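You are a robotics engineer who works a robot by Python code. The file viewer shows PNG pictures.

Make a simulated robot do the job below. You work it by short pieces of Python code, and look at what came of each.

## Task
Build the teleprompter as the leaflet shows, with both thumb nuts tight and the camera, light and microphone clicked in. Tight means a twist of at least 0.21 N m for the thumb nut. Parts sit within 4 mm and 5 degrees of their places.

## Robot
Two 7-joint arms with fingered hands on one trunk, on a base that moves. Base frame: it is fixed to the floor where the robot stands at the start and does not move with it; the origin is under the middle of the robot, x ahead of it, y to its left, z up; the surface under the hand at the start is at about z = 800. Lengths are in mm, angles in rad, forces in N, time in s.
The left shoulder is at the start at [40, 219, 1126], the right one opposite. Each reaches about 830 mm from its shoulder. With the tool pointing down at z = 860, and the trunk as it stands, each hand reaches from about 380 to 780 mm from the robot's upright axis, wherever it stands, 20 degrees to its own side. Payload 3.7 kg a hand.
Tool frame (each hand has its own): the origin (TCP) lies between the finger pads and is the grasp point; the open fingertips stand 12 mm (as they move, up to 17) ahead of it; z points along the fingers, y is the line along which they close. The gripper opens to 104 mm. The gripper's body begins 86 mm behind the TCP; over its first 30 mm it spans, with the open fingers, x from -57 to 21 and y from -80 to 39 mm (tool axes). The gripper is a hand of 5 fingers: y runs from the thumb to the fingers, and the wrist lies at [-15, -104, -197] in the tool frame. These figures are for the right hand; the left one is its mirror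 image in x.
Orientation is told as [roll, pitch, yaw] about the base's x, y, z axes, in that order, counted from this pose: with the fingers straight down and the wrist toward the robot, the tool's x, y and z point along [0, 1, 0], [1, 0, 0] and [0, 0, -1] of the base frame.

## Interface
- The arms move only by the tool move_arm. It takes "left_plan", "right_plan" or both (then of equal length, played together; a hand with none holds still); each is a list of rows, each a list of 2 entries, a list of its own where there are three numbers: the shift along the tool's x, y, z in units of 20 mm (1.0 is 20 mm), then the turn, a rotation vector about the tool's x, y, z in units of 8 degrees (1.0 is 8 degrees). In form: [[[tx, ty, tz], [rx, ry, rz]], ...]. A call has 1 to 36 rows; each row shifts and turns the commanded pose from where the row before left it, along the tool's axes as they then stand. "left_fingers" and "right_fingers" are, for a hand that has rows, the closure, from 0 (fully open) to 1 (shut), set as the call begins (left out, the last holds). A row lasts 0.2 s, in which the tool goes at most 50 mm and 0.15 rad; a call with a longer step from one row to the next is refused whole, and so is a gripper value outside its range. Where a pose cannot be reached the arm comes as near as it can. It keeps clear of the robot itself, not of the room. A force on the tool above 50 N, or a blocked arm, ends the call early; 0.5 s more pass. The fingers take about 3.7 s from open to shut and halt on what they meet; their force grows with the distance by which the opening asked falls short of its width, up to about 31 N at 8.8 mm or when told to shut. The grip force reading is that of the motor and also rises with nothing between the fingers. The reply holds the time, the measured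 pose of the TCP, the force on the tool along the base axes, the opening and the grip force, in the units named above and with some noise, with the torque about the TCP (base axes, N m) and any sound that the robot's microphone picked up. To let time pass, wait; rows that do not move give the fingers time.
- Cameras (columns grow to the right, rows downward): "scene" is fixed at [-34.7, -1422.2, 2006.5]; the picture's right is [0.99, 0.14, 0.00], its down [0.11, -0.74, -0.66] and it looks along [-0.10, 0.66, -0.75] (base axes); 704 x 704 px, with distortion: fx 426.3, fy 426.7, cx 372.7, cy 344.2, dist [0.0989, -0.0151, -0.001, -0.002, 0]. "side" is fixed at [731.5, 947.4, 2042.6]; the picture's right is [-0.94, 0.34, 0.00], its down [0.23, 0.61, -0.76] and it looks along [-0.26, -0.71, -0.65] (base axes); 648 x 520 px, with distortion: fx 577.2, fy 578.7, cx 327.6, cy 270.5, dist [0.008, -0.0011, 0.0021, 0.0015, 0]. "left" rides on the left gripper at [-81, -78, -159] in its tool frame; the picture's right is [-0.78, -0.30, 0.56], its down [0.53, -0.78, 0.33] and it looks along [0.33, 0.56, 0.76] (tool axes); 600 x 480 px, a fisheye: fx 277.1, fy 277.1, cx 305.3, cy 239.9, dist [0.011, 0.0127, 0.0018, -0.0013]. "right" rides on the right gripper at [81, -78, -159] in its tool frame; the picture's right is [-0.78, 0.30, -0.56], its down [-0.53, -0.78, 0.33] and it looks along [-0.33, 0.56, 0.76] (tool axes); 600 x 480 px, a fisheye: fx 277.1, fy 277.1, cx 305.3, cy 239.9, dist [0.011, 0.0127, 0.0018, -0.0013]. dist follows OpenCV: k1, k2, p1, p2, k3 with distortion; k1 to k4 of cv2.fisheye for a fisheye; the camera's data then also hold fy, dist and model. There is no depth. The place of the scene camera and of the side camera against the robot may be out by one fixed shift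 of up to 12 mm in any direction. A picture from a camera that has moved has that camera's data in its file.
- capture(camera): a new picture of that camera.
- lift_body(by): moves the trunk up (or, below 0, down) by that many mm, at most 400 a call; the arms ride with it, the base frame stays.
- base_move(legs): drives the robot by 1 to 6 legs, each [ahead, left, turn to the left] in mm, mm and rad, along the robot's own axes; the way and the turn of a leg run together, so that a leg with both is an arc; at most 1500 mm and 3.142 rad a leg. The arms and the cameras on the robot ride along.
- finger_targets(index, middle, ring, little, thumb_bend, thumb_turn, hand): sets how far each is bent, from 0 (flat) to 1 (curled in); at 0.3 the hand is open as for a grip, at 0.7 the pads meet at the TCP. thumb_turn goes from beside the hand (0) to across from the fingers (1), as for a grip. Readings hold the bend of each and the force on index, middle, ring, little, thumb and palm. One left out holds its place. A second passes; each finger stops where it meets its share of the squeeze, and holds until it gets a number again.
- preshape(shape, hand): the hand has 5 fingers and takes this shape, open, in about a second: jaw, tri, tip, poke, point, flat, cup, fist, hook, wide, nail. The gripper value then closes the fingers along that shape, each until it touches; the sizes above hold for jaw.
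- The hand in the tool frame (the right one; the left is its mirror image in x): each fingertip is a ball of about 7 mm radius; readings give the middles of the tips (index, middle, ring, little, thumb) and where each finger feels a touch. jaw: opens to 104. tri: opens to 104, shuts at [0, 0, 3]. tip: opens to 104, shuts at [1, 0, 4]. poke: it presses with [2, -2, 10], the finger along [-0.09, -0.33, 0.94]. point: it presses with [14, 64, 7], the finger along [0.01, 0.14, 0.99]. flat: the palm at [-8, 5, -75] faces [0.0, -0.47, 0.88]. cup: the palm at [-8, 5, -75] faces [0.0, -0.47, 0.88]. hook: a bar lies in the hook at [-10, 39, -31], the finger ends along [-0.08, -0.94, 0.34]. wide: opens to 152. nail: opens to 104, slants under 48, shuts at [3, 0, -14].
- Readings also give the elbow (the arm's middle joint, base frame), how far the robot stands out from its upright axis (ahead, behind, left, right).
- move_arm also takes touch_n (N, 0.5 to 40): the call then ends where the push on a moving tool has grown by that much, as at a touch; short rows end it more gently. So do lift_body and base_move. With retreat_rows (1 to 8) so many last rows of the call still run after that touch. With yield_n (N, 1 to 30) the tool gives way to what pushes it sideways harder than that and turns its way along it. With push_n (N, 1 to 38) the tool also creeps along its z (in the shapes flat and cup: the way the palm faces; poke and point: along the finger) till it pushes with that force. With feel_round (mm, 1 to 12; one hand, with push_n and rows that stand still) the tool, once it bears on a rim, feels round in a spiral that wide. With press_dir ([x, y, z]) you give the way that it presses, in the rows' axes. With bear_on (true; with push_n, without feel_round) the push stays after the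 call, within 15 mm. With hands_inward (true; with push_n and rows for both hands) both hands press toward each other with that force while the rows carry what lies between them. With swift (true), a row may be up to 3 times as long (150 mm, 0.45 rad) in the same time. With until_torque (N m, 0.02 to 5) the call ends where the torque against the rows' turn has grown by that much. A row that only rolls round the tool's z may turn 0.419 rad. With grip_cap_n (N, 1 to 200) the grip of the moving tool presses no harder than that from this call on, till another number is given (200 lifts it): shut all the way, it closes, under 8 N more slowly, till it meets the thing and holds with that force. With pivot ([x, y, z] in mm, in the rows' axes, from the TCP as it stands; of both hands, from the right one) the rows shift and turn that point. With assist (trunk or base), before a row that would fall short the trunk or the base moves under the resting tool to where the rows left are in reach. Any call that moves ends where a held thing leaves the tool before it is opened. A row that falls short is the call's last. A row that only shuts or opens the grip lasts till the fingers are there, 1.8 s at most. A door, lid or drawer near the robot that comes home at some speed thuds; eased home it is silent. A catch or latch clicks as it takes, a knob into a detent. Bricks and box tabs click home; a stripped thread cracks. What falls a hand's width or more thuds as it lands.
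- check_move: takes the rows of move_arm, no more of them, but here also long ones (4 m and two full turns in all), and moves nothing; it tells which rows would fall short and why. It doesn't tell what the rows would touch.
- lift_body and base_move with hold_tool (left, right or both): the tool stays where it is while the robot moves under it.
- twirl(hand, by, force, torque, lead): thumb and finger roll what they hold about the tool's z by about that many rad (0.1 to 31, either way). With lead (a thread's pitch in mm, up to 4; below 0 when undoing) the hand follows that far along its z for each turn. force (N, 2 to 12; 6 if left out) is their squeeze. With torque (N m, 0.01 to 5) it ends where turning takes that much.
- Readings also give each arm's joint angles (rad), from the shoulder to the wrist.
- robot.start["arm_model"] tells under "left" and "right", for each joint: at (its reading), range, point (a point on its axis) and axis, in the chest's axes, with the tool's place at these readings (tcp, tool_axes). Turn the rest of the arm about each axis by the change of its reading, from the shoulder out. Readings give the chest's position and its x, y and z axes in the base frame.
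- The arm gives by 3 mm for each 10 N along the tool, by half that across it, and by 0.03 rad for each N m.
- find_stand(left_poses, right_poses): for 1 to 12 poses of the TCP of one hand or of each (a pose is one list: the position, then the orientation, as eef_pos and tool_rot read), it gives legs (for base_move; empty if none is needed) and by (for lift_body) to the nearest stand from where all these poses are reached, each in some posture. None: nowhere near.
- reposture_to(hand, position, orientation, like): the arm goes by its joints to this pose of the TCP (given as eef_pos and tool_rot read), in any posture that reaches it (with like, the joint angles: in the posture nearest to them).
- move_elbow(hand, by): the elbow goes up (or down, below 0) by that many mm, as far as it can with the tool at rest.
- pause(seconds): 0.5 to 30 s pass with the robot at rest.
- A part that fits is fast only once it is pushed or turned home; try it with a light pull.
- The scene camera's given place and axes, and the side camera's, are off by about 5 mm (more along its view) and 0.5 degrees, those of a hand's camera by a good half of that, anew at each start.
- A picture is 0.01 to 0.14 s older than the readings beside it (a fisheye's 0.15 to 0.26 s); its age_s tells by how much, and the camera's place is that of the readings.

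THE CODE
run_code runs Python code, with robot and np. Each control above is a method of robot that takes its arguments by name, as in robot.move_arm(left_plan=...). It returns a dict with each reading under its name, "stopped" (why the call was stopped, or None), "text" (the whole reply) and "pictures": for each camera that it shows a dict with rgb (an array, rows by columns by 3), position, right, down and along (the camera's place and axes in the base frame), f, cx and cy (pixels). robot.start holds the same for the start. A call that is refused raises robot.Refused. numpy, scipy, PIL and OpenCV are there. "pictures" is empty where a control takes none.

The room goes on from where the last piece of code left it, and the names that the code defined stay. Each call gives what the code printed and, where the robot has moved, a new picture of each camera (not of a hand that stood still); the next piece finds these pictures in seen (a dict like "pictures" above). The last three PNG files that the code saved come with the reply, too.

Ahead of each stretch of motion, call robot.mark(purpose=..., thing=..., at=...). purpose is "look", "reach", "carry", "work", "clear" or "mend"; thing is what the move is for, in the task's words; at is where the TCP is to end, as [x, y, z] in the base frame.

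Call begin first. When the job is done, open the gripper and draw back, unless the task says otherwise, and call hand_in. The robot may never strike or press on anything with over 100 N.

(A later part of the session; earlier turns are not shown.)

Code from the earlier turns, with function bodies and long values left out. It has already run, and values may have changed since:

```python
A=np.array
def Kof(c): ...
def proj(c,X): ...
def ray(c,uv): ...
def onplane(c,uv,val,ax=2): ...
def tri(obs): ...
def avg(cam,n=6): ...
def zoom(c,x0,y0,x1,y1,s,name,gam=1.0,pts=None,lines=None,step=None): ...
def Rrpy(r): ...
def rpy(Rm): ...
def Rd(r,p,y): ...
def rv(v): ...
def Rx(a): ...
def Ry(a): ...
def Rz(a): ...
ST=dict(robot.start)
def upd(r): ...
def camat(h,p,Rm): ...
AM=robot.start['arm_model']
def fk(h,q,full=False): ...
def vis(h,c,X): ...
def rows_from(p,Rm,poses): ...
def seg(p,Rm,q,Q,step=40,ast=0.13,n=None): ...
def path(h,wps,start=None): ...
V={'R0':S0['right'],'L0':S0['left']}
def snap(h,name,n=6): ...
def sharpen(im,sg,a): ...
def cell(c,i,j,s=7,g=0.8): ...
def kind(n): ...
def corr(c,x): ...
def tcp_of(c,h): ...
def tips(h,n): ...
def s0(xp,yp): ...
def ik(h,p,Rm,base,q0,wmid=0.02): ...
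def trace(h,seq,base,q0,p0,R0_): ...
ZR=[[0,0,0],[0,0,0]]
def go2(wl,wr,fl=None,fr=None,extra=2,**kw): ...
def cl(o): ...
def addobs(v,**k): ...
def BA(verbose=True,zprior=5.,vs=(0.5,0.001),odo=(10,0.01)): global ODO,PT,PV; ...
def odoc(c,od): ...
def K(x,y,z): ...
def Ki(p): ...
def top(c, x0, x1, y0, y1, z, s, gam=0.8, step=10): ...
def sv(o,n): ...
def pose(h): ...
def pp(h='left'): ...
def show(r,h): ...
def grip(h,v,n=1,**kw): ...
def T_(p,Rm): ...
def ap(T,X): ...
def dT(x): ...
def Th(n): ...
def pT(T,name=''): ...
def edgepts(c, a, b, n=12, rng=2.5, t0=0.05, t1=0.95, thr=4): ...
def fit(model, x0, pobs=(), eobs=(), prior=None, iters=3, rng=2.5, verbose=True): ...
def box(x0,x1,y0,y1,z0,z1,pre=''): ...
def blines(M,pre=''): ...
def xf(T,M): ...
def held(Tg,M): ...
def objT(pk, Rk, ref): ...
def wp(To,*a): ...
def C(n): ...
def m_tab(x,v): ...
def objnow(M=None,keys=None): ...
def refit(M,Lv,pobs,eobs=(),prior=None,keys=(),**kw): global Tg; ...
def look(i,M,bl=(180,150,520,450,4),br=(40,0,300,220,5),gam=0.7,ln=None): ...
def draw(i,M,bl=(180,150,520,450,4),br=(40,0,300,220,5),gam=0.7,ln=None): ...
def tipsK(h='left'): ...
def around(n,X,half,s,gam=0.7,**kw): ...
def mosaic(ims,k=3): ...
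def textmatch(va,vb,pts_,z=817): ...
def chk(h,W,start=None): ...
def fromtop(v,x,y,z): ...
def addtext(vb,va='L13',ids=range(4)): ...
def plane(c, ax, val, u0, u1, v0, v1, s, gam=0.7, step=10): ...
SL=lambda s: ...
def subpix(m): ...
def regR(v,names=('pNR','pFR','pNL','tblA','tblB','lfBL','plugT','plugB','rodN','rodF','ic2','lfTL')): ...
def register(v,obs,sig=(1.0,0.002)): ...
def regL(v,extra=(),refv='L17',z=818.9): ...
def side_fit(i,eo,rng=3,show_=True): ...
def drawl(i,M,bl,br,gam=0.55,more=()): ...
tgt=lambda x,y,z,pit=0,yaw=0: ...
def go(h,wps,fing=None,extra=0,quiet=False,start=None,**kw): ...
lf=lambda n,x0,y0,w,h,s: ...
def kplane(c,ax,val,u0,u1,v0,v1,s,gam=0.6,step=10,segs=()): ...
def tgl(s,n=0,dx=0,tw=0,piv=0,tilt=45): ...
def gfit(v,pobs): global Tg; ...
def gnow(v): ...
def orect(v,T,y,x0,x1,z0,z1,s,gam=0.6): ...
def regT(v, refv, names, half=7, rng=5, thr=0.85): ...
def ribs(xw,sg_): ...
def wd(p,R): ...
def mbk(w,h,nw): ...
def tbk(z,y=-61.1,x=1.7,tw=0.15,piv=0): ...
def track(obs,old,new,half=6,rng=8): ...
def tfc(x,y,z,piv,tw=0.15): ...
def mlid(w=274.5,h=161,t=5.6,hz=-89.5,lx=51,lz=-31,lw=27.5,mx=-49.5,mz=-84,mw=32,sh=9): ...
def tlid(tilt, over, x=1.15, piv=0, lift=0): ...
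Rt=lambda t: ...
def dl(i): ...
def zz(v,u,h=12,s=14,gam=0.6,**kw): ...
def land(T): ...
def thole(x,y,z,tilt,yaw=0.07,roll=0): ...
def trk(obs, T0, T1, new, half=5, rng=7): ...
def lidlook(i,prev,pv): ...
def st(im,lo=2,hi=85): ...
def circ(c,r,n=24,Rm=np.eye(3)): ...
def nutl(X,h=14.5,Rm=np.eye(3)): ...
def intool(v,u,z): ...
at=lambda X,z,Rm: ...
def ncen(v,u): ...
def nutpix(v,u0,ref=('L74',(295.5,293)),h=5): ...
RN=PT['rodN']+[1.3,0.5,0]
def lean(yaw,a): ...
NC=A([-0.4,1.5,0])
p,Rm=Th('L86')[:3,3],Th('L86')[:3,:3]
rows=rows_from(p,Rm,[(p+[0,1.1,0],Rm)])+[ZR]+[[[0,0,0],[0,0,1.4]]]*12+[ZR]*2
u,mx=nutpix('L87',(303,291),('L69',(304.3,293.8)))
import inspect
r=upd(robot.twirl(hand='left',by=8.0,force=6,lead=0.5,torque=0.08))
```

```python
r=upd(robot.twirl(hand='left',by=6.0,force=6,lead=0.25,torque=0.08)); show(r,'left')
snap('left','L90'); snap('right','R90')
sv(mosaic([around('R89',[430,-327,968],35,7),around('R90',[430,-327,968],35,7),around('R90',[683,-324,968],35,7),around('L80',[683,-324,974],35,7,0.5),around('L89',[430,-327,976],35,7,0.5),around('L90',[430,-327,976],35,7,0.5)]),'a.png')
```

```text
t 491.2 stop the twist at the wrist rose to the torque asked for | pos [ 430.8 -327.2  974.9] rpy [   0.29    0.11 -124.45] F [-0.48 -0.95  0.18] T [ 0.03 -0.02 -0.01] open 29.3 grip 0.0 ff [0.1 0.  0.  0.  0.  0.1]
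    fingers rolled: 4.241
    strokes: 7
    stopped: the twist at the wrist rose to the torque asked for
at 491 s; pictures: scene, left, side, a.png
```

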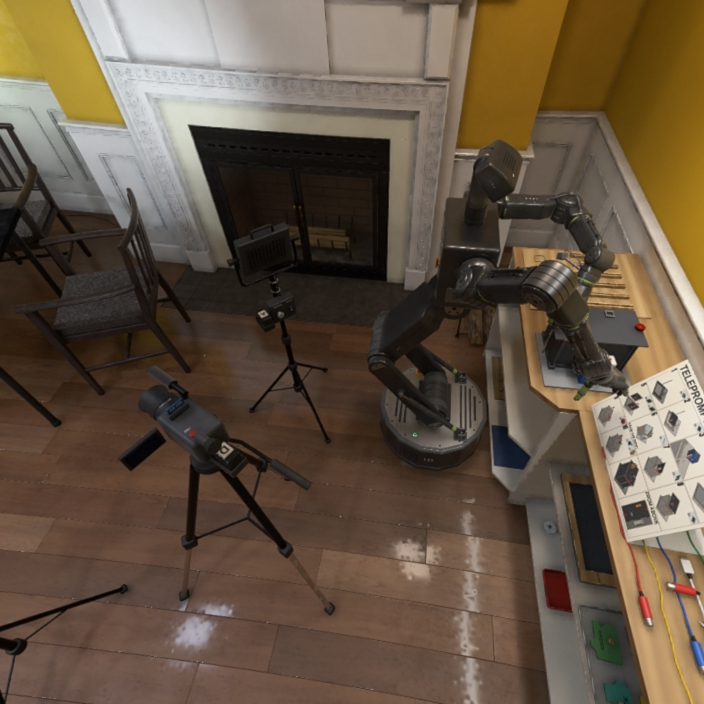

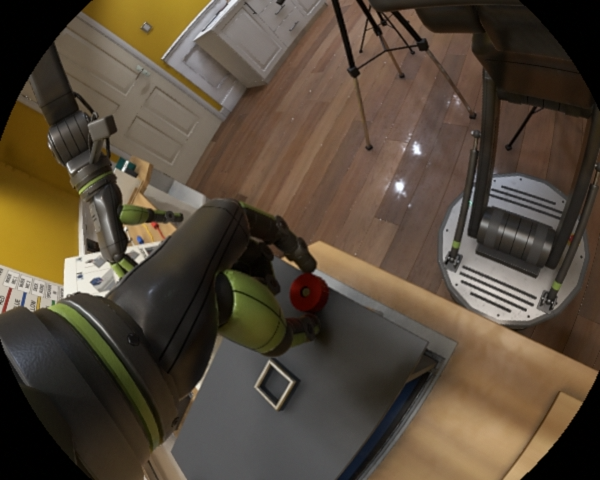

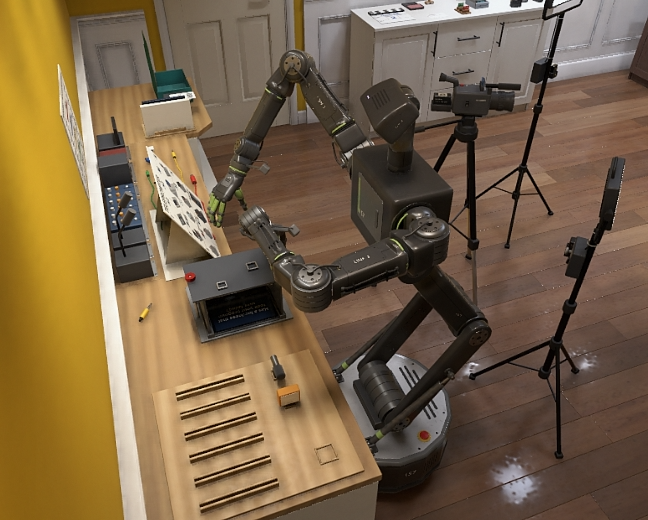

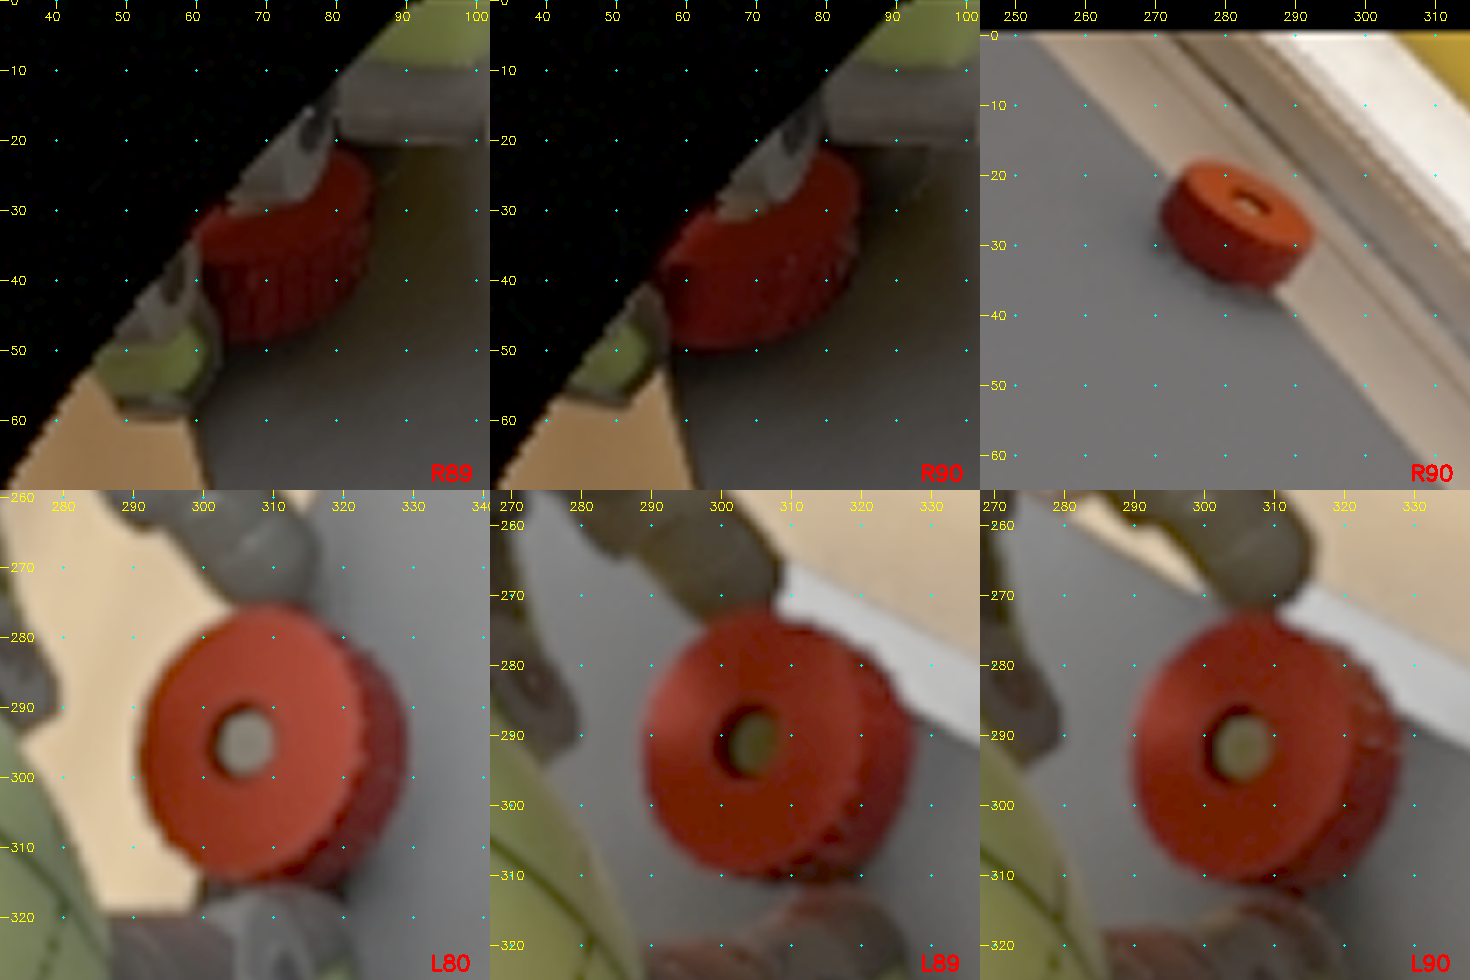

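```python
print(NC, ST['left_fingertips'], ST['left_joint angles'])
print(ncen('L90',(304.7,291.7)))
print(pose('left')[0])
```

```text
[-0.4  1.5  0. ] [[-9.3, 21.3, 3.6], [9.0, -2.5, -51.4], [25.4, -6.1, -58.0], [36.0, -6.9, -65.7], [8.9, -19.7, 2.6]] [1.517, 0.201, -1.543, 1.644, 1.974, -1.121, -0.836]
(array([-0.66,  0.18, -1.  ]), array([ 429.98, -325.13,  976.13]))
[ 430.63 -325.36  975.13]
at 491 s; pictures: none, as the robot has not moved
```

```python
for v,u in [('L87',(303,291)),('L88',(302.3,290.5)),('L89',(303.8,291)),('L90',(304.7,291.7))]:
    print(v,V[v]['pose'][0],rpy(V[v]['pose'][1]),[onplane(C(v),u,z).round(1) for z in (974,976,978)])
base=A([*ST['robot x, y, heading'][:2],ST['chest position'][2],0]); print(base,ST['chest position'],ST['robot x, y, heading'])
print(fk('left',A(ST['left_joint angles']))[0])
```

```text
L87 [ 430.95 -326.2   977.67] [ 0.01 -0.   -2.17] [array([ 431.3, -331. ,  974. ]), array([ 431. , -329.5,  976. ]), array([ 430.7, -328.1,  978. ])]
L88 [ 430.7  -327.25  975.99] [ 0.01 -0.   -2.17] [array([ 430.8, -331.6,  974. ]), array([ 430.5, -330.1,  976. ]), array([ 430.1, -328.7,  978. ])]
L89 [ 430.75 -325.29  974.99] [ 0.01  0.   -2.17] [array([ 430.4, -327.5,  974. ]), array([ 430. , -326.1,  976. ]), array([ 429.7, -324.6,  978. ])]
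L90 [ 430.63 -325.36  975.13] [ 0.01  0.   -2.17] [array([ 430.3, -326.7,  974. ]), array([ 430. , -325.2,  976. ]), array([ 429.7, -323.8,  978. ])]
[  84.6 -225.9 1184.8    0. ] [89.2, -224.1, 1184.8] [84.6, -225.9, 0.002]
[ 340.17 -102.86 -207.64]
at 491 s; pictures: none, as the robot has not moved
```

```python
base=A([90.4,-222.6,1182.8,0.0])
PC=A([0,0,3.3])
def lp(N,z,yaw,a): 
    Rm=lean(yaw,a); return A([N[0],N[1],z])-Rm@PC,Rm
NN=A([430.4,-326.7]); NF=A([683.5,-324])
q=A(ST['left_joint angles']); p0,R0=pose('left')
q=trace('left',[('n%d'%y,*lp(NN,970.5,y,50)) for y in (-120,-105,-90,-120,-150,-170,-185,-200)],base,q,p0,R0)
q=A(ST['left_joint angles'])
q=trace('left',[('n%d'%y,*lp(NN,970.5,y,50)) for y in (-120,)]+[('f%d'%y,*lp(NF,970.5,y,50)) for y in (-90,-70,-50,-30,-70,-100,-120,-140,-160)],base,q,p0,R0)
```

```text
n-120        [ 1.41 -0.13 -1.48  1.01  2.2  -2.01 -3.  ] err 9.0 15.5 worst 15.5 margin 0.00 elbow [ 437.  -63. 1136.]
n-105        [ 1.38 -0.11 -1.48  0.93  2.27 -2.01 -3.  ] err 2.3 3.9 worst 3.9 margin 0.00 elbow [ 436.  -59. 1126.]
n-90         [ 1.3   0.   -1.38  1.08  2.27 -1.87 -2.81] err 0.0 0.1 worst 0.1 margin 0.14 elbow [ 435.  -22. 1104.]
n-120        [ 1.41 -0.13 -1.48  1.01  2.2  -2.01 -3.  ] err 9.0 15.5 worst 15.5 margin 0.00 elbow [ 437.  -63. 1136.]
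n-150        [ 1.5  -0.18 -1.54  1.18  2.05 -2.01 -3.  ] err 21.6 37.9 worst 37.9 margin 0.00 elbow [ 436.  -79. 1164.]
n-170        [ 1.59 -0.24 -1.61  1.31  1.93 -2.01 -3.  ] err 29.2 51.6 worst 51.6 margin 0.00 elbow [ 432.  -97. 1188.]
n-185        [ 1.66 -0.3  -1.68  1.44  1.83 -2.01 -3.  ] err 34.1 60.7 worst 60.7 margin 0.00 elbow [ 424. -116. 1209.]
n-200        [ 1.75 -0.39 -1.79  1.59  1.69 -2.01 -3.  ] err 38.1 68.4 worst 68.4 margin 0.00 elbow [ 409. -143. 1232.]
n-120        [ 1.41 -0.13 -1.48  1.01  2.2  -2.01 -3.  ] err 9.0 15.5 worst 15.5 margin 0.00 elbow [ 437.  -63. 1136.]
f-90         [ 1.39 -0.16 -0.9   0.41  1.57 -1.73 -3.  ] err 30.1 39.8 worst 39.8 margin 0.00 elbow [ 436.  -71. 1142.]
f-70         [ 1.39 -0.19 -0.76  0.27  1.58 -1.7  -3.  ] err 20.1 25.7 worst 25.7 margin 0.00 elbow [ 435.  -75. 1143.]
f-50         [ 1.41 -0.2  -0.78  0.14  1.71 -1.64 -2.95] err 9.8 12.6 worst 12.6 margin 0.05 elbow [ 434.  -81. 1148.]
f-30         [ 1.34 -0.11 -0.91  0.34  1.89 -1.52 -2.66] err 0.1 0.2 worst 0.2 margin 0.29 elbow [ 436.  -55. 1125.]
f-70         [ 1.39 -0.19 -0.76  0.27  1.58 -1.7  -3.  ] err 20.1 25.7 worst 25.7 margin 0.00 elbow [ 435.  -75. 1143.]
f-100        [ 1.41 -0.16 -0.97  0.47  1.57 -1.74 -3.  ] err 34.7 47.0 worst 47.0 margin 0.00 elbow [ 436.  -69. 1144.]
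f-120        [ 1.45 -0.15 -1.16  0.6   1.57 -1.74 -3.  ] err 42.7 61.4 worst 61.4 margin 0.00 elbow [ 438.  -68. 1154.]
f-140        [ 1.53 -0.15 -1.41  0.77  1.57 -1.7  -3.  ] err 47.8 75.5 worst 75.5 margin 0.00 elbow [ 439.  -70. 1174.]
f-160        [ 1.73 -0.19 -1.89  1.05  1.57 -1.49 -3.  ] err 45.2 88.5 worst 88.5 margin 0.00 elbow [ 433.  -82. 1228.]
at 491 s; pictures: none, as the robot has not moved
```

```python
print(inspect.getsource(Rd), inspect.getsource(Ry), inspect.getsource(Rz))
print(Rd(0,0,-120)); print(lean(-120,50)); print(AM['left']['range']); print(ST['left_elbow'])
print(fk('left',A(ST['left_joint angles']),True)[2]+base[:3])
```

```text
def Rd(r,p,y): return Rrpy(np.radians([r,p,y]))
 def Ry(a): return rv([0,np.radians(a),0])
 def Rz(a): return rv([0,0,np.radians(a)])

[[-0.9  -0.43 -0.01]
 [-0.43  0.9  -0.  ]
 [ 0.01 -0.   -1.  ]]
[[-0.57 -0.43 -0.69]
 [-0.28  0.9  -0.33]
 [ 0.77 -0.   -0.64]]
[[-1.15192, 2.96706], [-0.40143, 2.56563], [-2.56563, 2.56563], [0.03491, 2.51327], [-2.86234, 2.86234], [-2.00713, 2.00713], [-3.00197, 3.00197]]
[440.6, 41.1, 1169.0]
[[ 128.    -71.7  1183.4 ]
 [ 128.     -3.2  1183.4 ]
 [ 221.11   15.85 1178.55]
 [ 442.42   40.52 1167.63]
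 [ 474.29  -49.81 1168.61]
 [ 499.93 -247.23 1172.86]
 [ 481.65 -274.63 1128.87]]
at 491 s; pictures: none, as the robot has not moved
```

```python
R0=A([[0,1,0],[1,0,0],[0,0,-1.]])
print(Rd(0,0,-124.45)); print(pose('left')[1])
import types
used=set()
for n,f in list(globals().items()):
    if isinstance(f,types.FunctionType) and f.__globals__ is globals():
        def names(co):
            s=set(co.co_names)
            for c in co.co_consts:
                if isinstance(c,types.CodeType): s|=names(c)
            return s
        used|={x for x in names(f.__code__) if x in globals() and not isinstance(globals()[x],(types.FunctionType,types.ModuleType))}
print(sorted(used))
qq=A(ST['left_joint angles']); pa,Ra=pose('left')
trace('left',[('n%d'%y,*lp(NN,970.5,y,50)) for y in (-120,-105,-90,-120,-150,-170,-185,-200)],base,qq,pa,Ra)
trace('left',[('n%d'%y,*lp(NN,970.5,y,50)) for y in (-120,)]+[('f%d'%y,*lp(NF,970.5,y,50)) for y in (-90,-70,-50,-30,-70,-100,-120,-140,-160)],base,qq,pa,Ra)
```

```text
[[ 0.82 -0.57  0.  ]
 [-0.57 -0.82  0.  ]
 [ 0.    0.   -1.  ]]
[[ 0.83 -0.56  0.01]
 [-0.56 -0.83 -0.  ]
 [ 0.01 -0.   -1.  ]]
['A', 'AM', 'BASE', 'BH', 'CAL', 'CAMR', 'CAMT', 'CMD', 'FC', 'GM', 'Gk', 'HC', 'HV', 'KINDS', 'KO', 'KY', 'LFU', 'LFV', 'LH', 'LID', 'LO', 'LT', 'LU', 'LV', 'NC', 'NOM', 'OBS', 'ODO', 'OLD', 'PC', 'PT', 'PV', 'PVD', 'R0', 'Rot', 'S0', 'SAMEZ', 'SIDE', 'ST', 'STALE', 'T', 'TIPO', 'TK', 'Tg', 'To', 'V', 'ZR', 'inv', 'mask', 'refb', 'robot', 'x']
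n-120        [ 0.95  0.43 -1.27  2.29  0.73 -0.97 -0.66] err 0.0 0.0 worst 0.0 margin 0.23 elbow [ 372.  113. 1016.]
n-105        [ 1.04  0.34 -1.43  2.34  0.38 -1.18 -0.2 ] err 0.0 0.0 worst 0.0 margin 0.17 elbow [ 393.   84. 1031.]
n-90         [ 1.24  0.18 -1.64  2.32  0.24 -1.46  0.24] err 0.0 0.0 worst 0.0 margin 0.19 elbow [ 426.   34. 1079.]
n-120        [ 0.95  0.43 -1.27  2.29  0.73 -0.97 -0.66] err 0.0 0.0 worst 0.0 margin 0.23 elbow [ 372.  113. 1016.]
n-150        [ 0.94  0.45 -1.11  2.02  1.59 -1.   -1.63] err 0.0 0.0 worst 0.0 margin 0.50 elbow [ 371.  118. 1018.]
n-170        [ 0.98  0.34 -1.06  1.76  1.89 -1.3  -2.06] err 0.0 0.0 worst 0.0 margin 0.71 elbow [ 387.   85. 1022.]
n-185        [ 1.08  0.25 -1.13  1.54  2.05 -1.49 -2.32] err 0.0 0.0 worst 0.0 margin 0.51 elbow [ 407.   57. 1044.]
n-200        [ 1.2   0.14 -1.25  1.32  2.18 -1.68 -2.56] err 0.0 0.0 worst 0.0 margin 0.32 elbow [ 426.   21. 1075.]
n-120        [ 0.95  0.43 -1.27  2.29  0.73 -0.97 -0.66] err 0.0 0.0 worst 0.0 margin 0.23 elbow [ 372.  113. 1016.]
f-90         [ 1.2   0.22 -1.3   1.52  0.66 -0.81 -0.48] err 0.0 0.0 worst 0.0 margin 0.62 elbow [ 422.   47. 1074.]
f-70         [ 1.27  0.09 -1.43  1.49  0.37 -1.08  0.03] err 0.0 0.0 worst 0.0 margin 0.49 elbow [ 432.    7. 1093.]
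f-50         [ 1.36 -0.09 -1.54  1.3   0.34 -1.35  0.34] err 0.0 0.0 worst 0.0 margin 0.31 elbow [ 435.  -52. 1118.]
f-30         [ 1.39 -0.32 -1.58  0.95  0.38 -1.52  0.51] err 0.0 0.0 worst 0.0 margin 0.08 elbow [ 418. -122. 1132.]
f-70         [ 1.27  0.09 -1.43  1.49  0.37 -1.08  0.03] err 0.0 0.0 worst 0.0 margin 0.49 elbow [ 432.    7. 1093.]
f-100        [ 1.18  0.26 -1.26  1.48  0.94 -0.72 -0.84] err 0.0 0.0 worst 0.0 margin 0.66 elbow [ 419.   58. 1072.]
f-120        [ 1.14  0.23 -1.1   1.28  1.53 -0.84 -1.65] err 0.0 0.0 worst 0.0 margin 0.63 elbow [ 416.   53. 1062.]
f-140        [ 1.17  0.09 -0.93  0.91  1.79 -1.22 -2.22] err 0.0 0.0 worst 0.0 margin 0.49 elbow [ 426.   10. 1073.]
f-160        [ 1.4  -0.19 -0.87  0.16  1.85 -1.59 -2.8 ] err 2.6 3.3 worst 3.3 margin 0.12 elbow [ 435.  -77. 1144.]
at 491 s; pictures: none, as the robot has not moved
```

```python
robot.mark(purpose="reach",thing="near thumb nut",at=[428,-325,973])
r=go('left',[(*lp(NN,972.3,-124,8),20,0.05),(*lp(NN,972.3,-120,50),20,0.12),(*lp(NN,971.3,-120,50),1,0.12)],fing=cl(40),extra=3,start='L90')
snap('left','L91'); snap('right','R91'); print(ST['left_fingertips'],V['L91']['pose'][0],lp(NN,971.3,-120,50)[0])
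sv(mosaic([around('R91',[430,-327,968],45,7,0.5),around('L91',[430,-327,972],45,7,0.5)],2),'a.png')
```

```text
t 494.2 stop None | pos [ 427.8 -326.9  973.9] rpy [  49.68   -0.06 -120.09] F [-0.02  0.09 -0.26] T [ 0.01 -0.02  0.  ] open 39.2 grip 0.1 ff [0.  0.  0.  0.  0.  0.1]
[[0.0, 27.4, 4.0], [8.6, -2.8, -47.3], [25.1, -6.9, -54.9], [36.4, -8.0, -62.4], [0.2, -28.1, 2.7]] [ 427.88 -326.86  974.21] [ 428.21 -325.44  973.42]
at 494 s; pictures: scene, left, side, a.png
```

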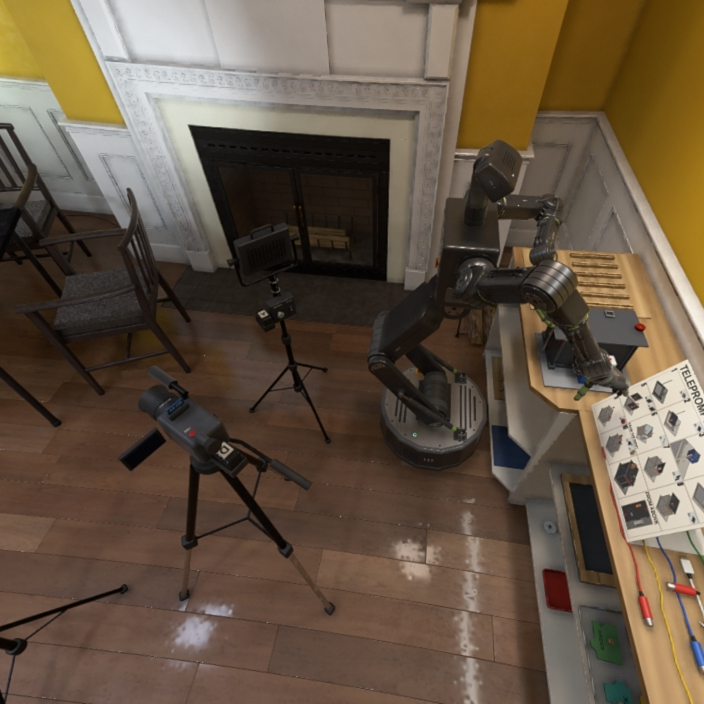

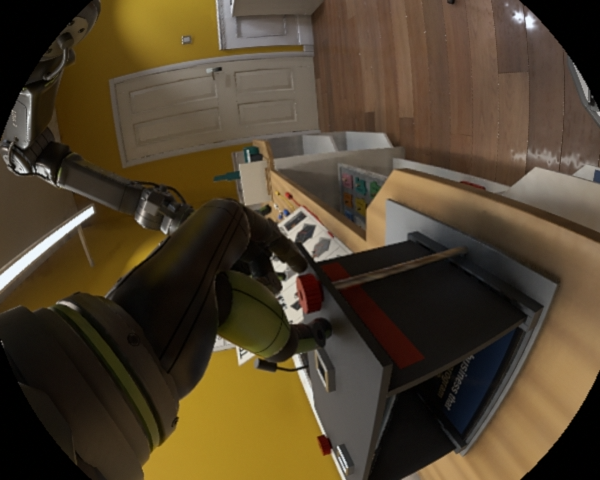

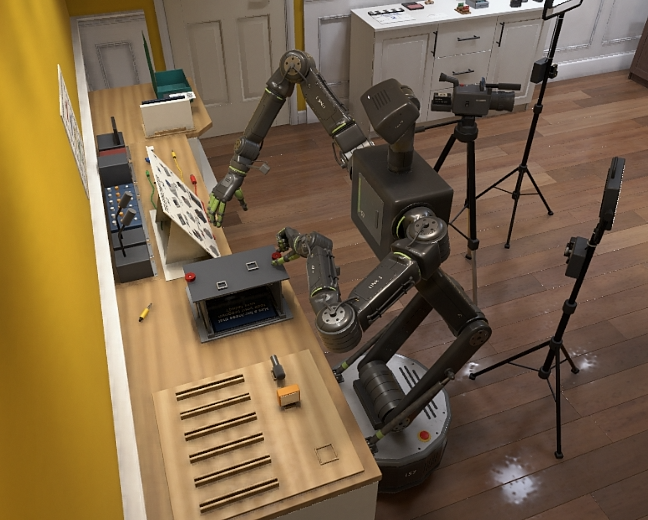

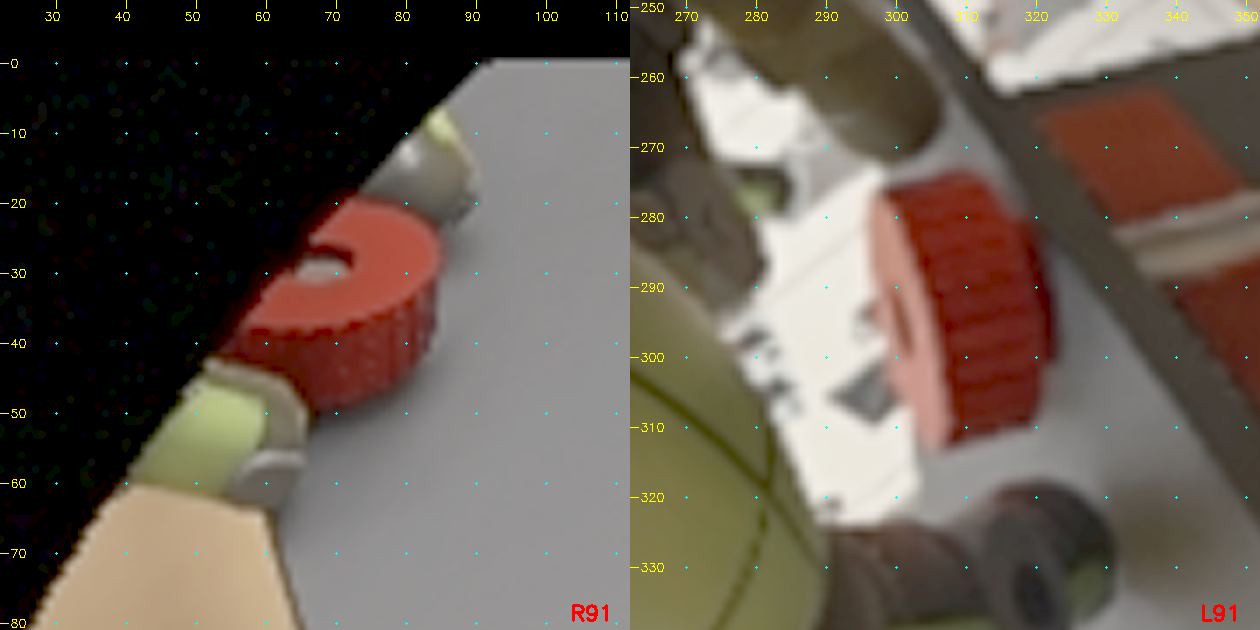

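```python
tp=A(ST['left_fingertips'])[[0,4]]; W_=ap(Th('L91'),tp); print(W_,W_.mean(0))
print(tri([(C('L90'),(304.7,291.7)),(C('L91'),(301,294.8))]), tri([(C('R91'),(68.5,28.5)),(C('L91'),(301,294.8))]), tri([(C('R91'),(68.5,28.5)),(C('L90'),(304.7,291.7))]))
```

```text
[[ 416.71 -352.06  971.66]
 [ 443.93 -303.69  972.58]] [ 430.32 -327.88  972.12]
(array([ 429.11, -325.3 ,  977.11]), [1.5, 1.5]) (array([ 430.39, -329.19,  976.48]), [0.5, 0.5]) (array([ 430.44, -326.37,  974.44]), [0.2, 0.2])
at 494 s; pictures: none, as the robot has not moved
```

```python
robot.mark(purpose="work",thing="near thumb nut",at=[429,-325,974])
r=grip('left',1.0,4,grip_cap_n=200); print(ST['left_fingertips'])
def tq(n=1.0):
    r=upd(robot.pause(seconds=n)); return r
def turn(deg,n,still=3,**kw):
    p,Rm=pose('left'); ax=Rm.T@A([0,0,-1.0]); rows=[[[0,0,0],list(map(float,ax*deg/n/8))]]*n+[ZR]*still
    r=upd(robot.move_arm(left_plan=rows,pivot=[0,0,3.3],**kw)); show(r,'left'); print('   tips',A(ST['left_fingertips'])[[0,4]].tolist()); return r
r=turn(8,4)
snap('left','L92'); snap('right','R92')
sv(mosaic([around('R92',[430,-327,968],45,7,0.5),around('L92',[430,-327,972],45,7,0.5)],2),'a.png')
```

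```text
t 496.4 stop None | pos [ 429.9 -326.8  973.8] rpy [  49.68   -0.06 -120.09] F [-0.34 -0.04  0.01] T [0.02 0.   0.03] open 18.3 grip 30.8 ff [28.8  0.1  0.   0.  29.2  0. ]
    left_touch: [[-0.4, 14.0, 3.6], -, -, -, [-0.1, -12.8, 2.5]]
[[0.8, 17.4, 4.0], [7.8, -3.2, -57.3], [24.8, -6.4, -64.3], [36.9, -6.1, -69.5], [-1.3, -17.4, 1.3]]
t 497.9 stop None | pos [ 430.1 -326.6  973.9] rpy [  49.9     0.46 -127.83] F [2.86 1.34 0.47] T [-0.02  0.    0.15] open 18.3 grip 31.2 ff [28.   0.   0.   0.1 30.1  0. ]
    left_touch: [[-0.1, 13.5, 3.8], -, -, -, [-1.3, -13.0, 3.0]]
   tips [[0.8, 17.4, 4.0], [-1.3, -17.4, 1.3]]
at 498 s; pictures: scene, left, side, a.png
```

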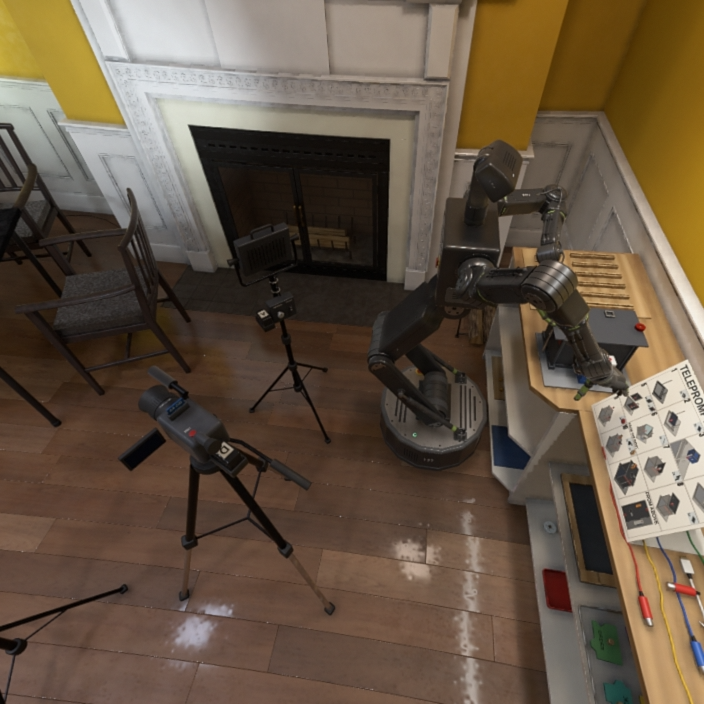

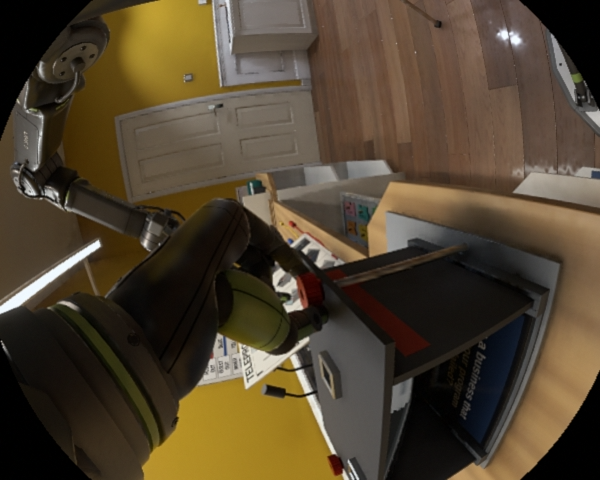

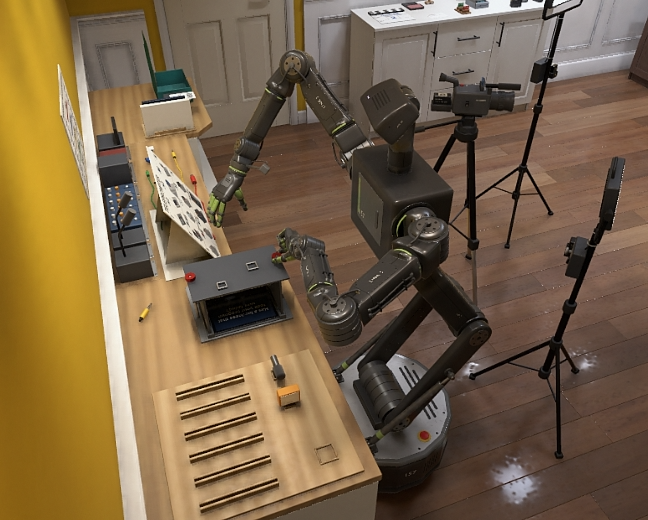

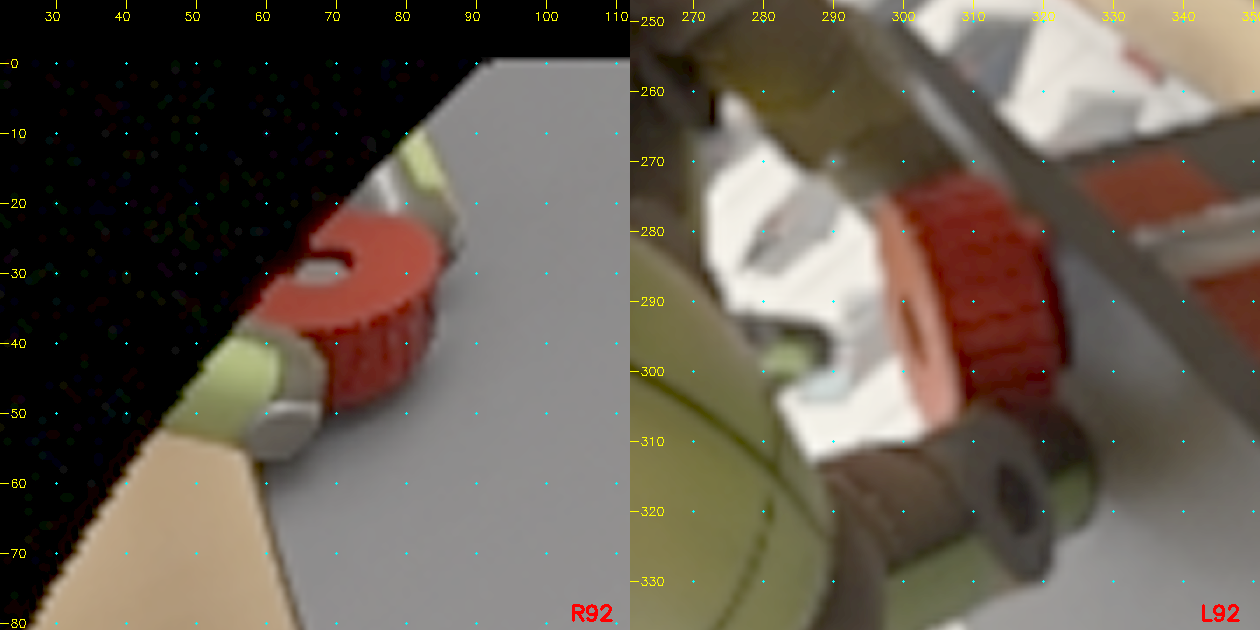

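```python
for i in range(7):
    r=turn(8,3,still=2)
    T=A(r['left_ft_torque']) if False else None
    tz=r['left_ft_torque'][2]; Fm=A(r['left_mean force']); tp=A(ST['left_fingertips'])[[0,4]]
    if tz>=0.30 or np.linalg.norm(Fm)>10 or abs(tp[:,0]).max()>4.5 or r['stopped']: break
snap('left','L93'); snap('right','R93')
sv(mosaic([around('R93',[430,-327,968],45,7,0.5),around('L93',[430,-327,972],45,7,0.5)],2),'a.png')
```

```text
t 499.0 stop None | pos [ 430.3 -326.3  973.7] rpy [  49.9    -0.11 -135.62] F [2.08 0.06 1.34] T [ 0.   -0.01  0.21] open 18.3 grip 30.6 ff [28.4  0.   0.1  0.  29.1  0.1]
    left_touch: [[-0.3, 13.3, 2.6], -, -, -, [0.8, -13.4, 2.9]]
   tips [[0.8, 17.4, 4.0], [-1.3, -17.4, 1.3]]
t 500.1 stop None | pos [ 429.4 -326.4  972.4] rpy [  50.02   -0.11 -143.76] F [ 2.3  -0.59  0.83] T [0.   0.01 0.26] open 18.3 grip 31.0 ff [29.7  0.   0.   0.  29.   0.1]
    left_touch: [[-0.6, 14.6, 3.0], -, -, -, [-1.2, -13.1, 3.0]]
   tips [[-0.2, 17.9, 4.3], [-1.3, -17.4, 1.3]]
t 501.2 stop None | pos [ 429.7 -326.4  972.4] rpy [  49.79   -0.11 -151.72] F [1.43 0.15 1.01] T [-0.01 -0.03  0.3 ] open 18.0 grip 31.1 ff [29.5  0.1  0.1  0.1 30.8  0.1]
    left_touch: [[-0.2, 14.8, 3.6], -, -, -, [-0.6, -13.5, 3.1]]
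   tips [[-0.2, 17.9, 4.3], [-1.3, -17.4, 1.3]]
at 501 s; pictures: scene, left, side, a.png
```

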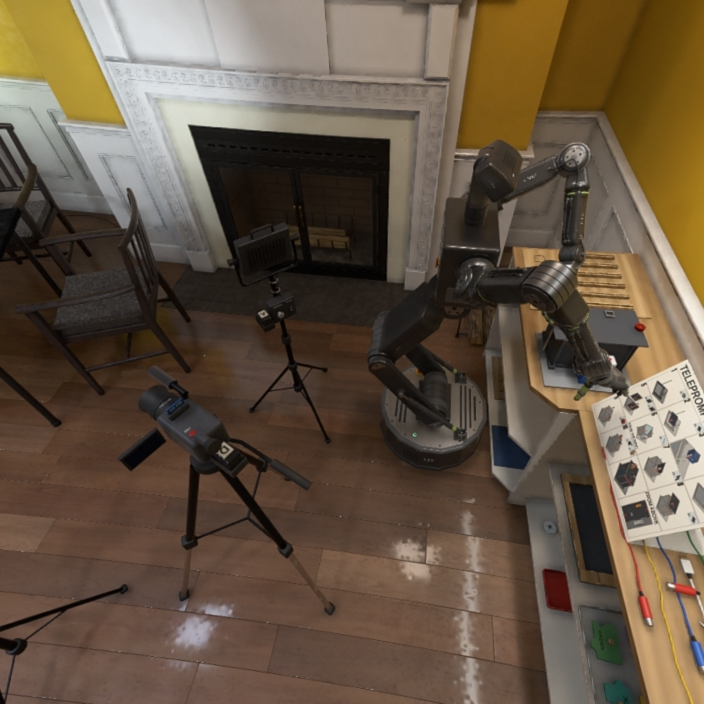

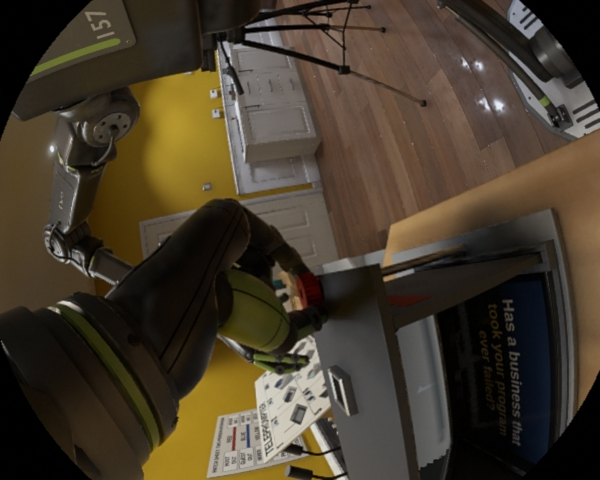

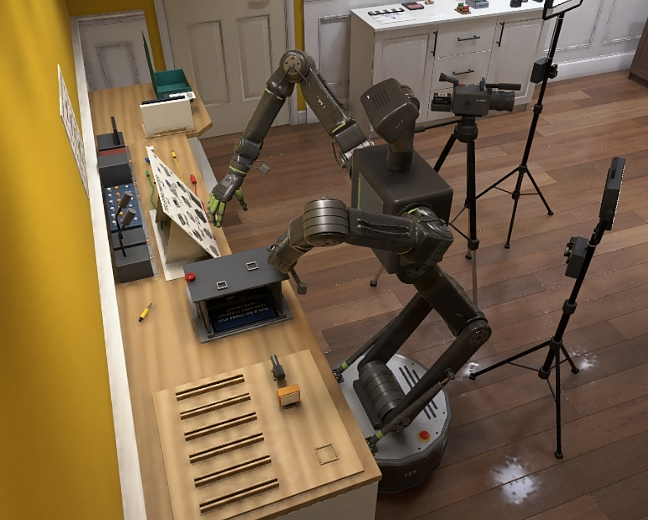

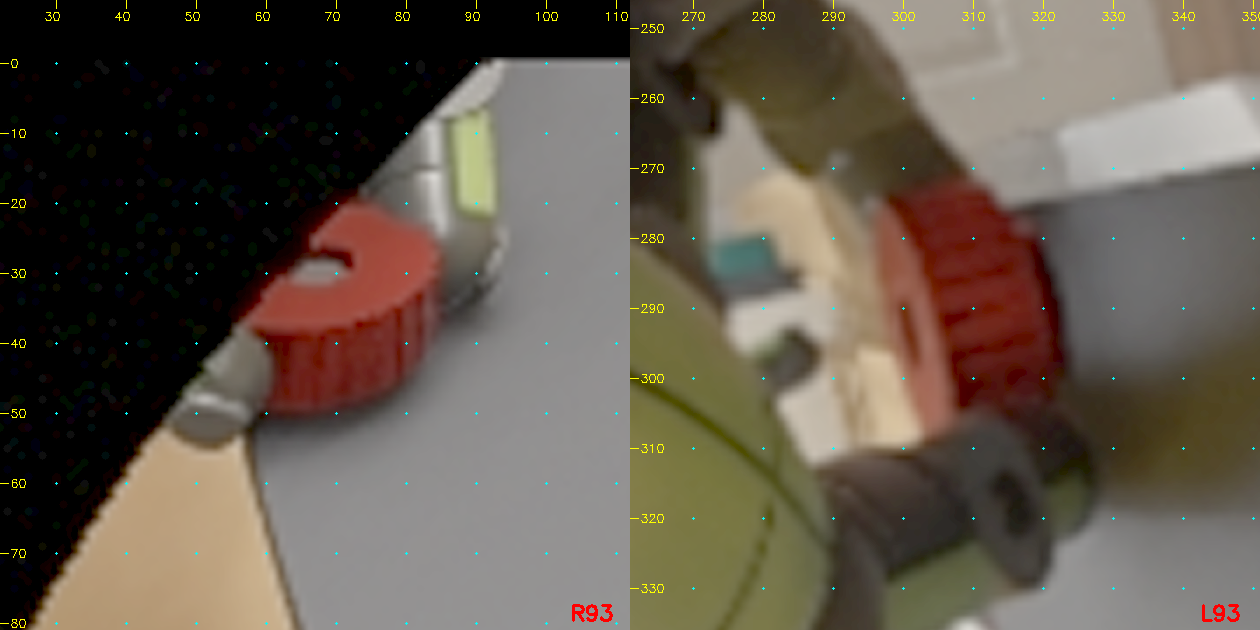

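```python
r=turn(5,2,still=3)
print([round(robot.capture(camera='left').get('left_ft_torque',[0,0,-9])[2],3) for i in range(5)])
robot.mark(purpose="clear",thing="near thumb nut",at=[430,-326,1000])
r=grip('left',cl(42),3)
pa,Ra=pose('left'); print(pa)
robot.mark(purpose="reach",thing="far thumb nut",at=[681,-325,974])
r=go('left',[(pa+[0,0,22],Ra,11,0.1),(*lp((NN+NF)/2,1010,-105,46),40,0.14),(*lp(NF,995,-58,48),40,0.14),(*lp(NF,988,-58,48),7,0.14)],extra=3)
snap('left','L94'); snap('right','R94'); print(ST['left_fingertips'],V['L94']['pose'][0],lp(NF,988,-58,48)[0])
sv(mosaic([around('R94',[683,-324,972],45,7,0.6),around('L94',[683,-324,972],45,7,0.5)],2),'a.png')
```

```text
t 502.3 stop None | pos [ 429.9 -326.2  972.2] rpy [  49.62   -0.11 -156.47] F [ 1.99 -0.89  1.13] T [-0.03 -0.03  0.32] open 17.8 grip 31.4 ff [29.8  0.   0.   0.1 30.2  0. ]
    left_touch: [[-0.4, 15.0, 3.4], -, -, -, [0.2, -12.7, 3.2]]
   tips [[-0.2, 17.9, 4.3], [-1.3, -17.4, 1.3]]
[-9, -9, -9, -9, -9]
t 503.8 stop None | pos [ 429.4 -325.6  973.3] rpy [  49.68   -0.11 -156.99] F [ 0.52 -0.28  0.52] T [-0.02 -0.02  0.01] open 44.0 grip 0.0 ff [0.  0.  0.  0.  0.  0.1]
[ 429.18 -326.18  973.  ]
t 507.8 stop None | pos [ 684.1 -324.5  992. ] rpy [ 48.01   0.06 -58.1 ] F [ 0.14 -0.36 -0.06] T [ 0.    0.   -0.01] open 44.0 grip 0.1 ff [0. 0. 0. 0. 0. 0.]
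[[-0.5, 29.0, 4.2], [8.6, -4.8, -46.9], [25.4, -7.5, -56.4], [36.1, -8.1, -62.3], [-0.5, -28.5, 2.3]] [ 681.23 -324.31  992.41] [ 681.42 -325.3   990.21]
at 508 s; pictures: scene, left, side, a.png
```

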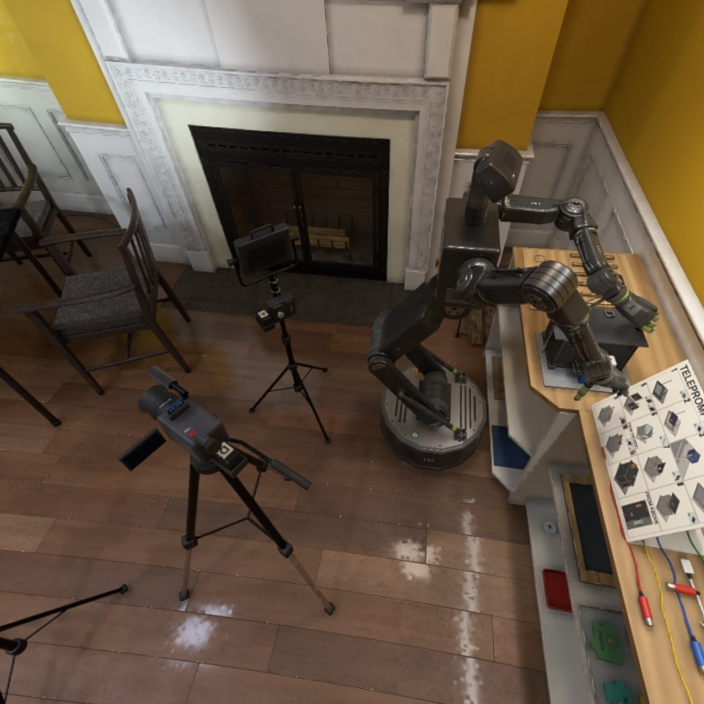

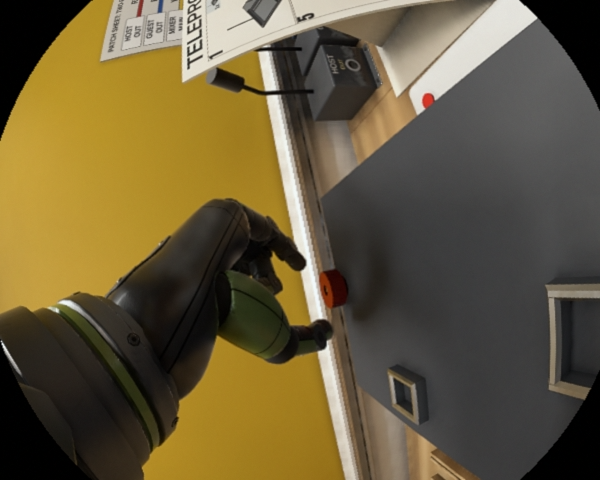

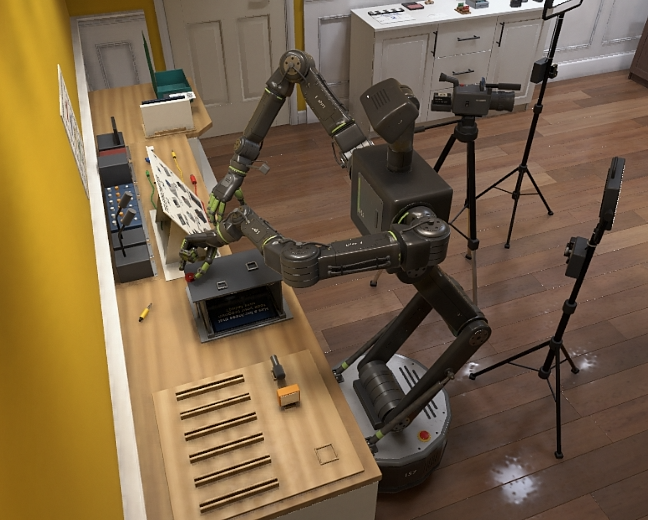

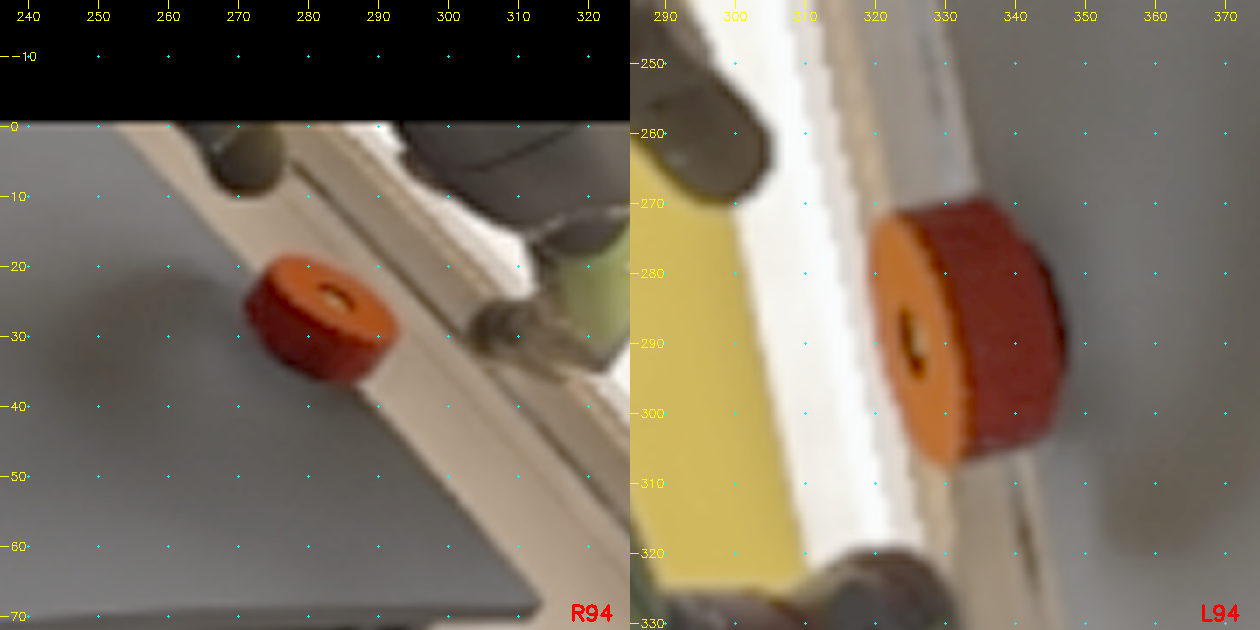

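```python
print(tri([(C('R94'),(283.7,24.6)),(C('L94'),(325.2,290))]), tri([(C('L80'),(305.7,295)),(C('L94'),(325.2,290))]), tri([(C('L80'),(305.7,295)),(C('R94'),(283.7,24.6))]))
c=C('L94'); print([ (c['position']+ray(c,(325.2,290))[0]*L).round(1) for L in (196,200,204)])
c=C('L91'); print([ (c['position']+ray(c,(301,294.8))[0]*L).round(1) for L in (192,196,200)])
tp=A(ST['left_fingertips'])[[0,4]]; W_=ap(Th('L94'),tp); print(W_,W_.mean(0), proj(C('R94'),W_))
```

```text
(array([ 686.17, -322.05,  974.83]), [0.4, 0.7]) (array([ 681.74, -322.89,  976.76]), [0.4, 0.4]) (array([ 683.64, -323.5 ,  975.05]), [0.8, 0.5])
[array([ 671.2, -324.1,  980. ]), array([ 675. , -323.6,  978.8]), array([ 678.8, -323. ,  977.6])]
[array([ 422.9, -318.5,  979.1]), array([ 425.3, -321.7,  978.4]), array([ 427.6, -324.9,  977.7])]
[[ 698.93 -347.45  989.23]
 [ 667.33 -299.39  990.5 ]] [ 683.13 -323.42  989.87] [[306.93  28.7 ]
 [270.8    3.78]]
at 508 s; pictures: none, as the robot has not moved
```

```python
NF=A([683.0,-322.6])
r=go('left',[(*lp(NF,971.3,-58,48),6,0.14)],extra=3,start='L94')
snap('left','L95'); snap('right','R95'); print(V['L95']['pose'][0],lp(NF,971.3,-58,48)[0])
tp=A(ST['left_fingertips'])[[0,4]]; W_=ap(Th('L95'),tp); print(W_,W_.mean(0))
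sv(mosaic([around('R95',[683,-324,972],35,9,0.6,pts=[W_.mean(0),*W_]),around('L95',[683,-324,972],35,9,0.5,pts=[W_.mean(0),*W_])],2),'a.png')
```

```text
t 509.2 stop None | pos [ 680.7 -324.3  972.4] rpy [ 48.01   0.06 -58.1 ] F [ 0.01 -0.2   0.29] T [-0.01  0.   -0.02] open 44.0 grip 0.0 ff [0.  0.  0.  0.  0.  0.1]
[ 680.31 -324.45  973.01] [ 680.92 -323.9   973.51]
[[ 698.03 -347.57  969.83]
 [ 666.39 -299.54  971.1 ]] [ 682.21 -323.56  970.46]
at 509 s; pictures: scene, left, side, a.png
```

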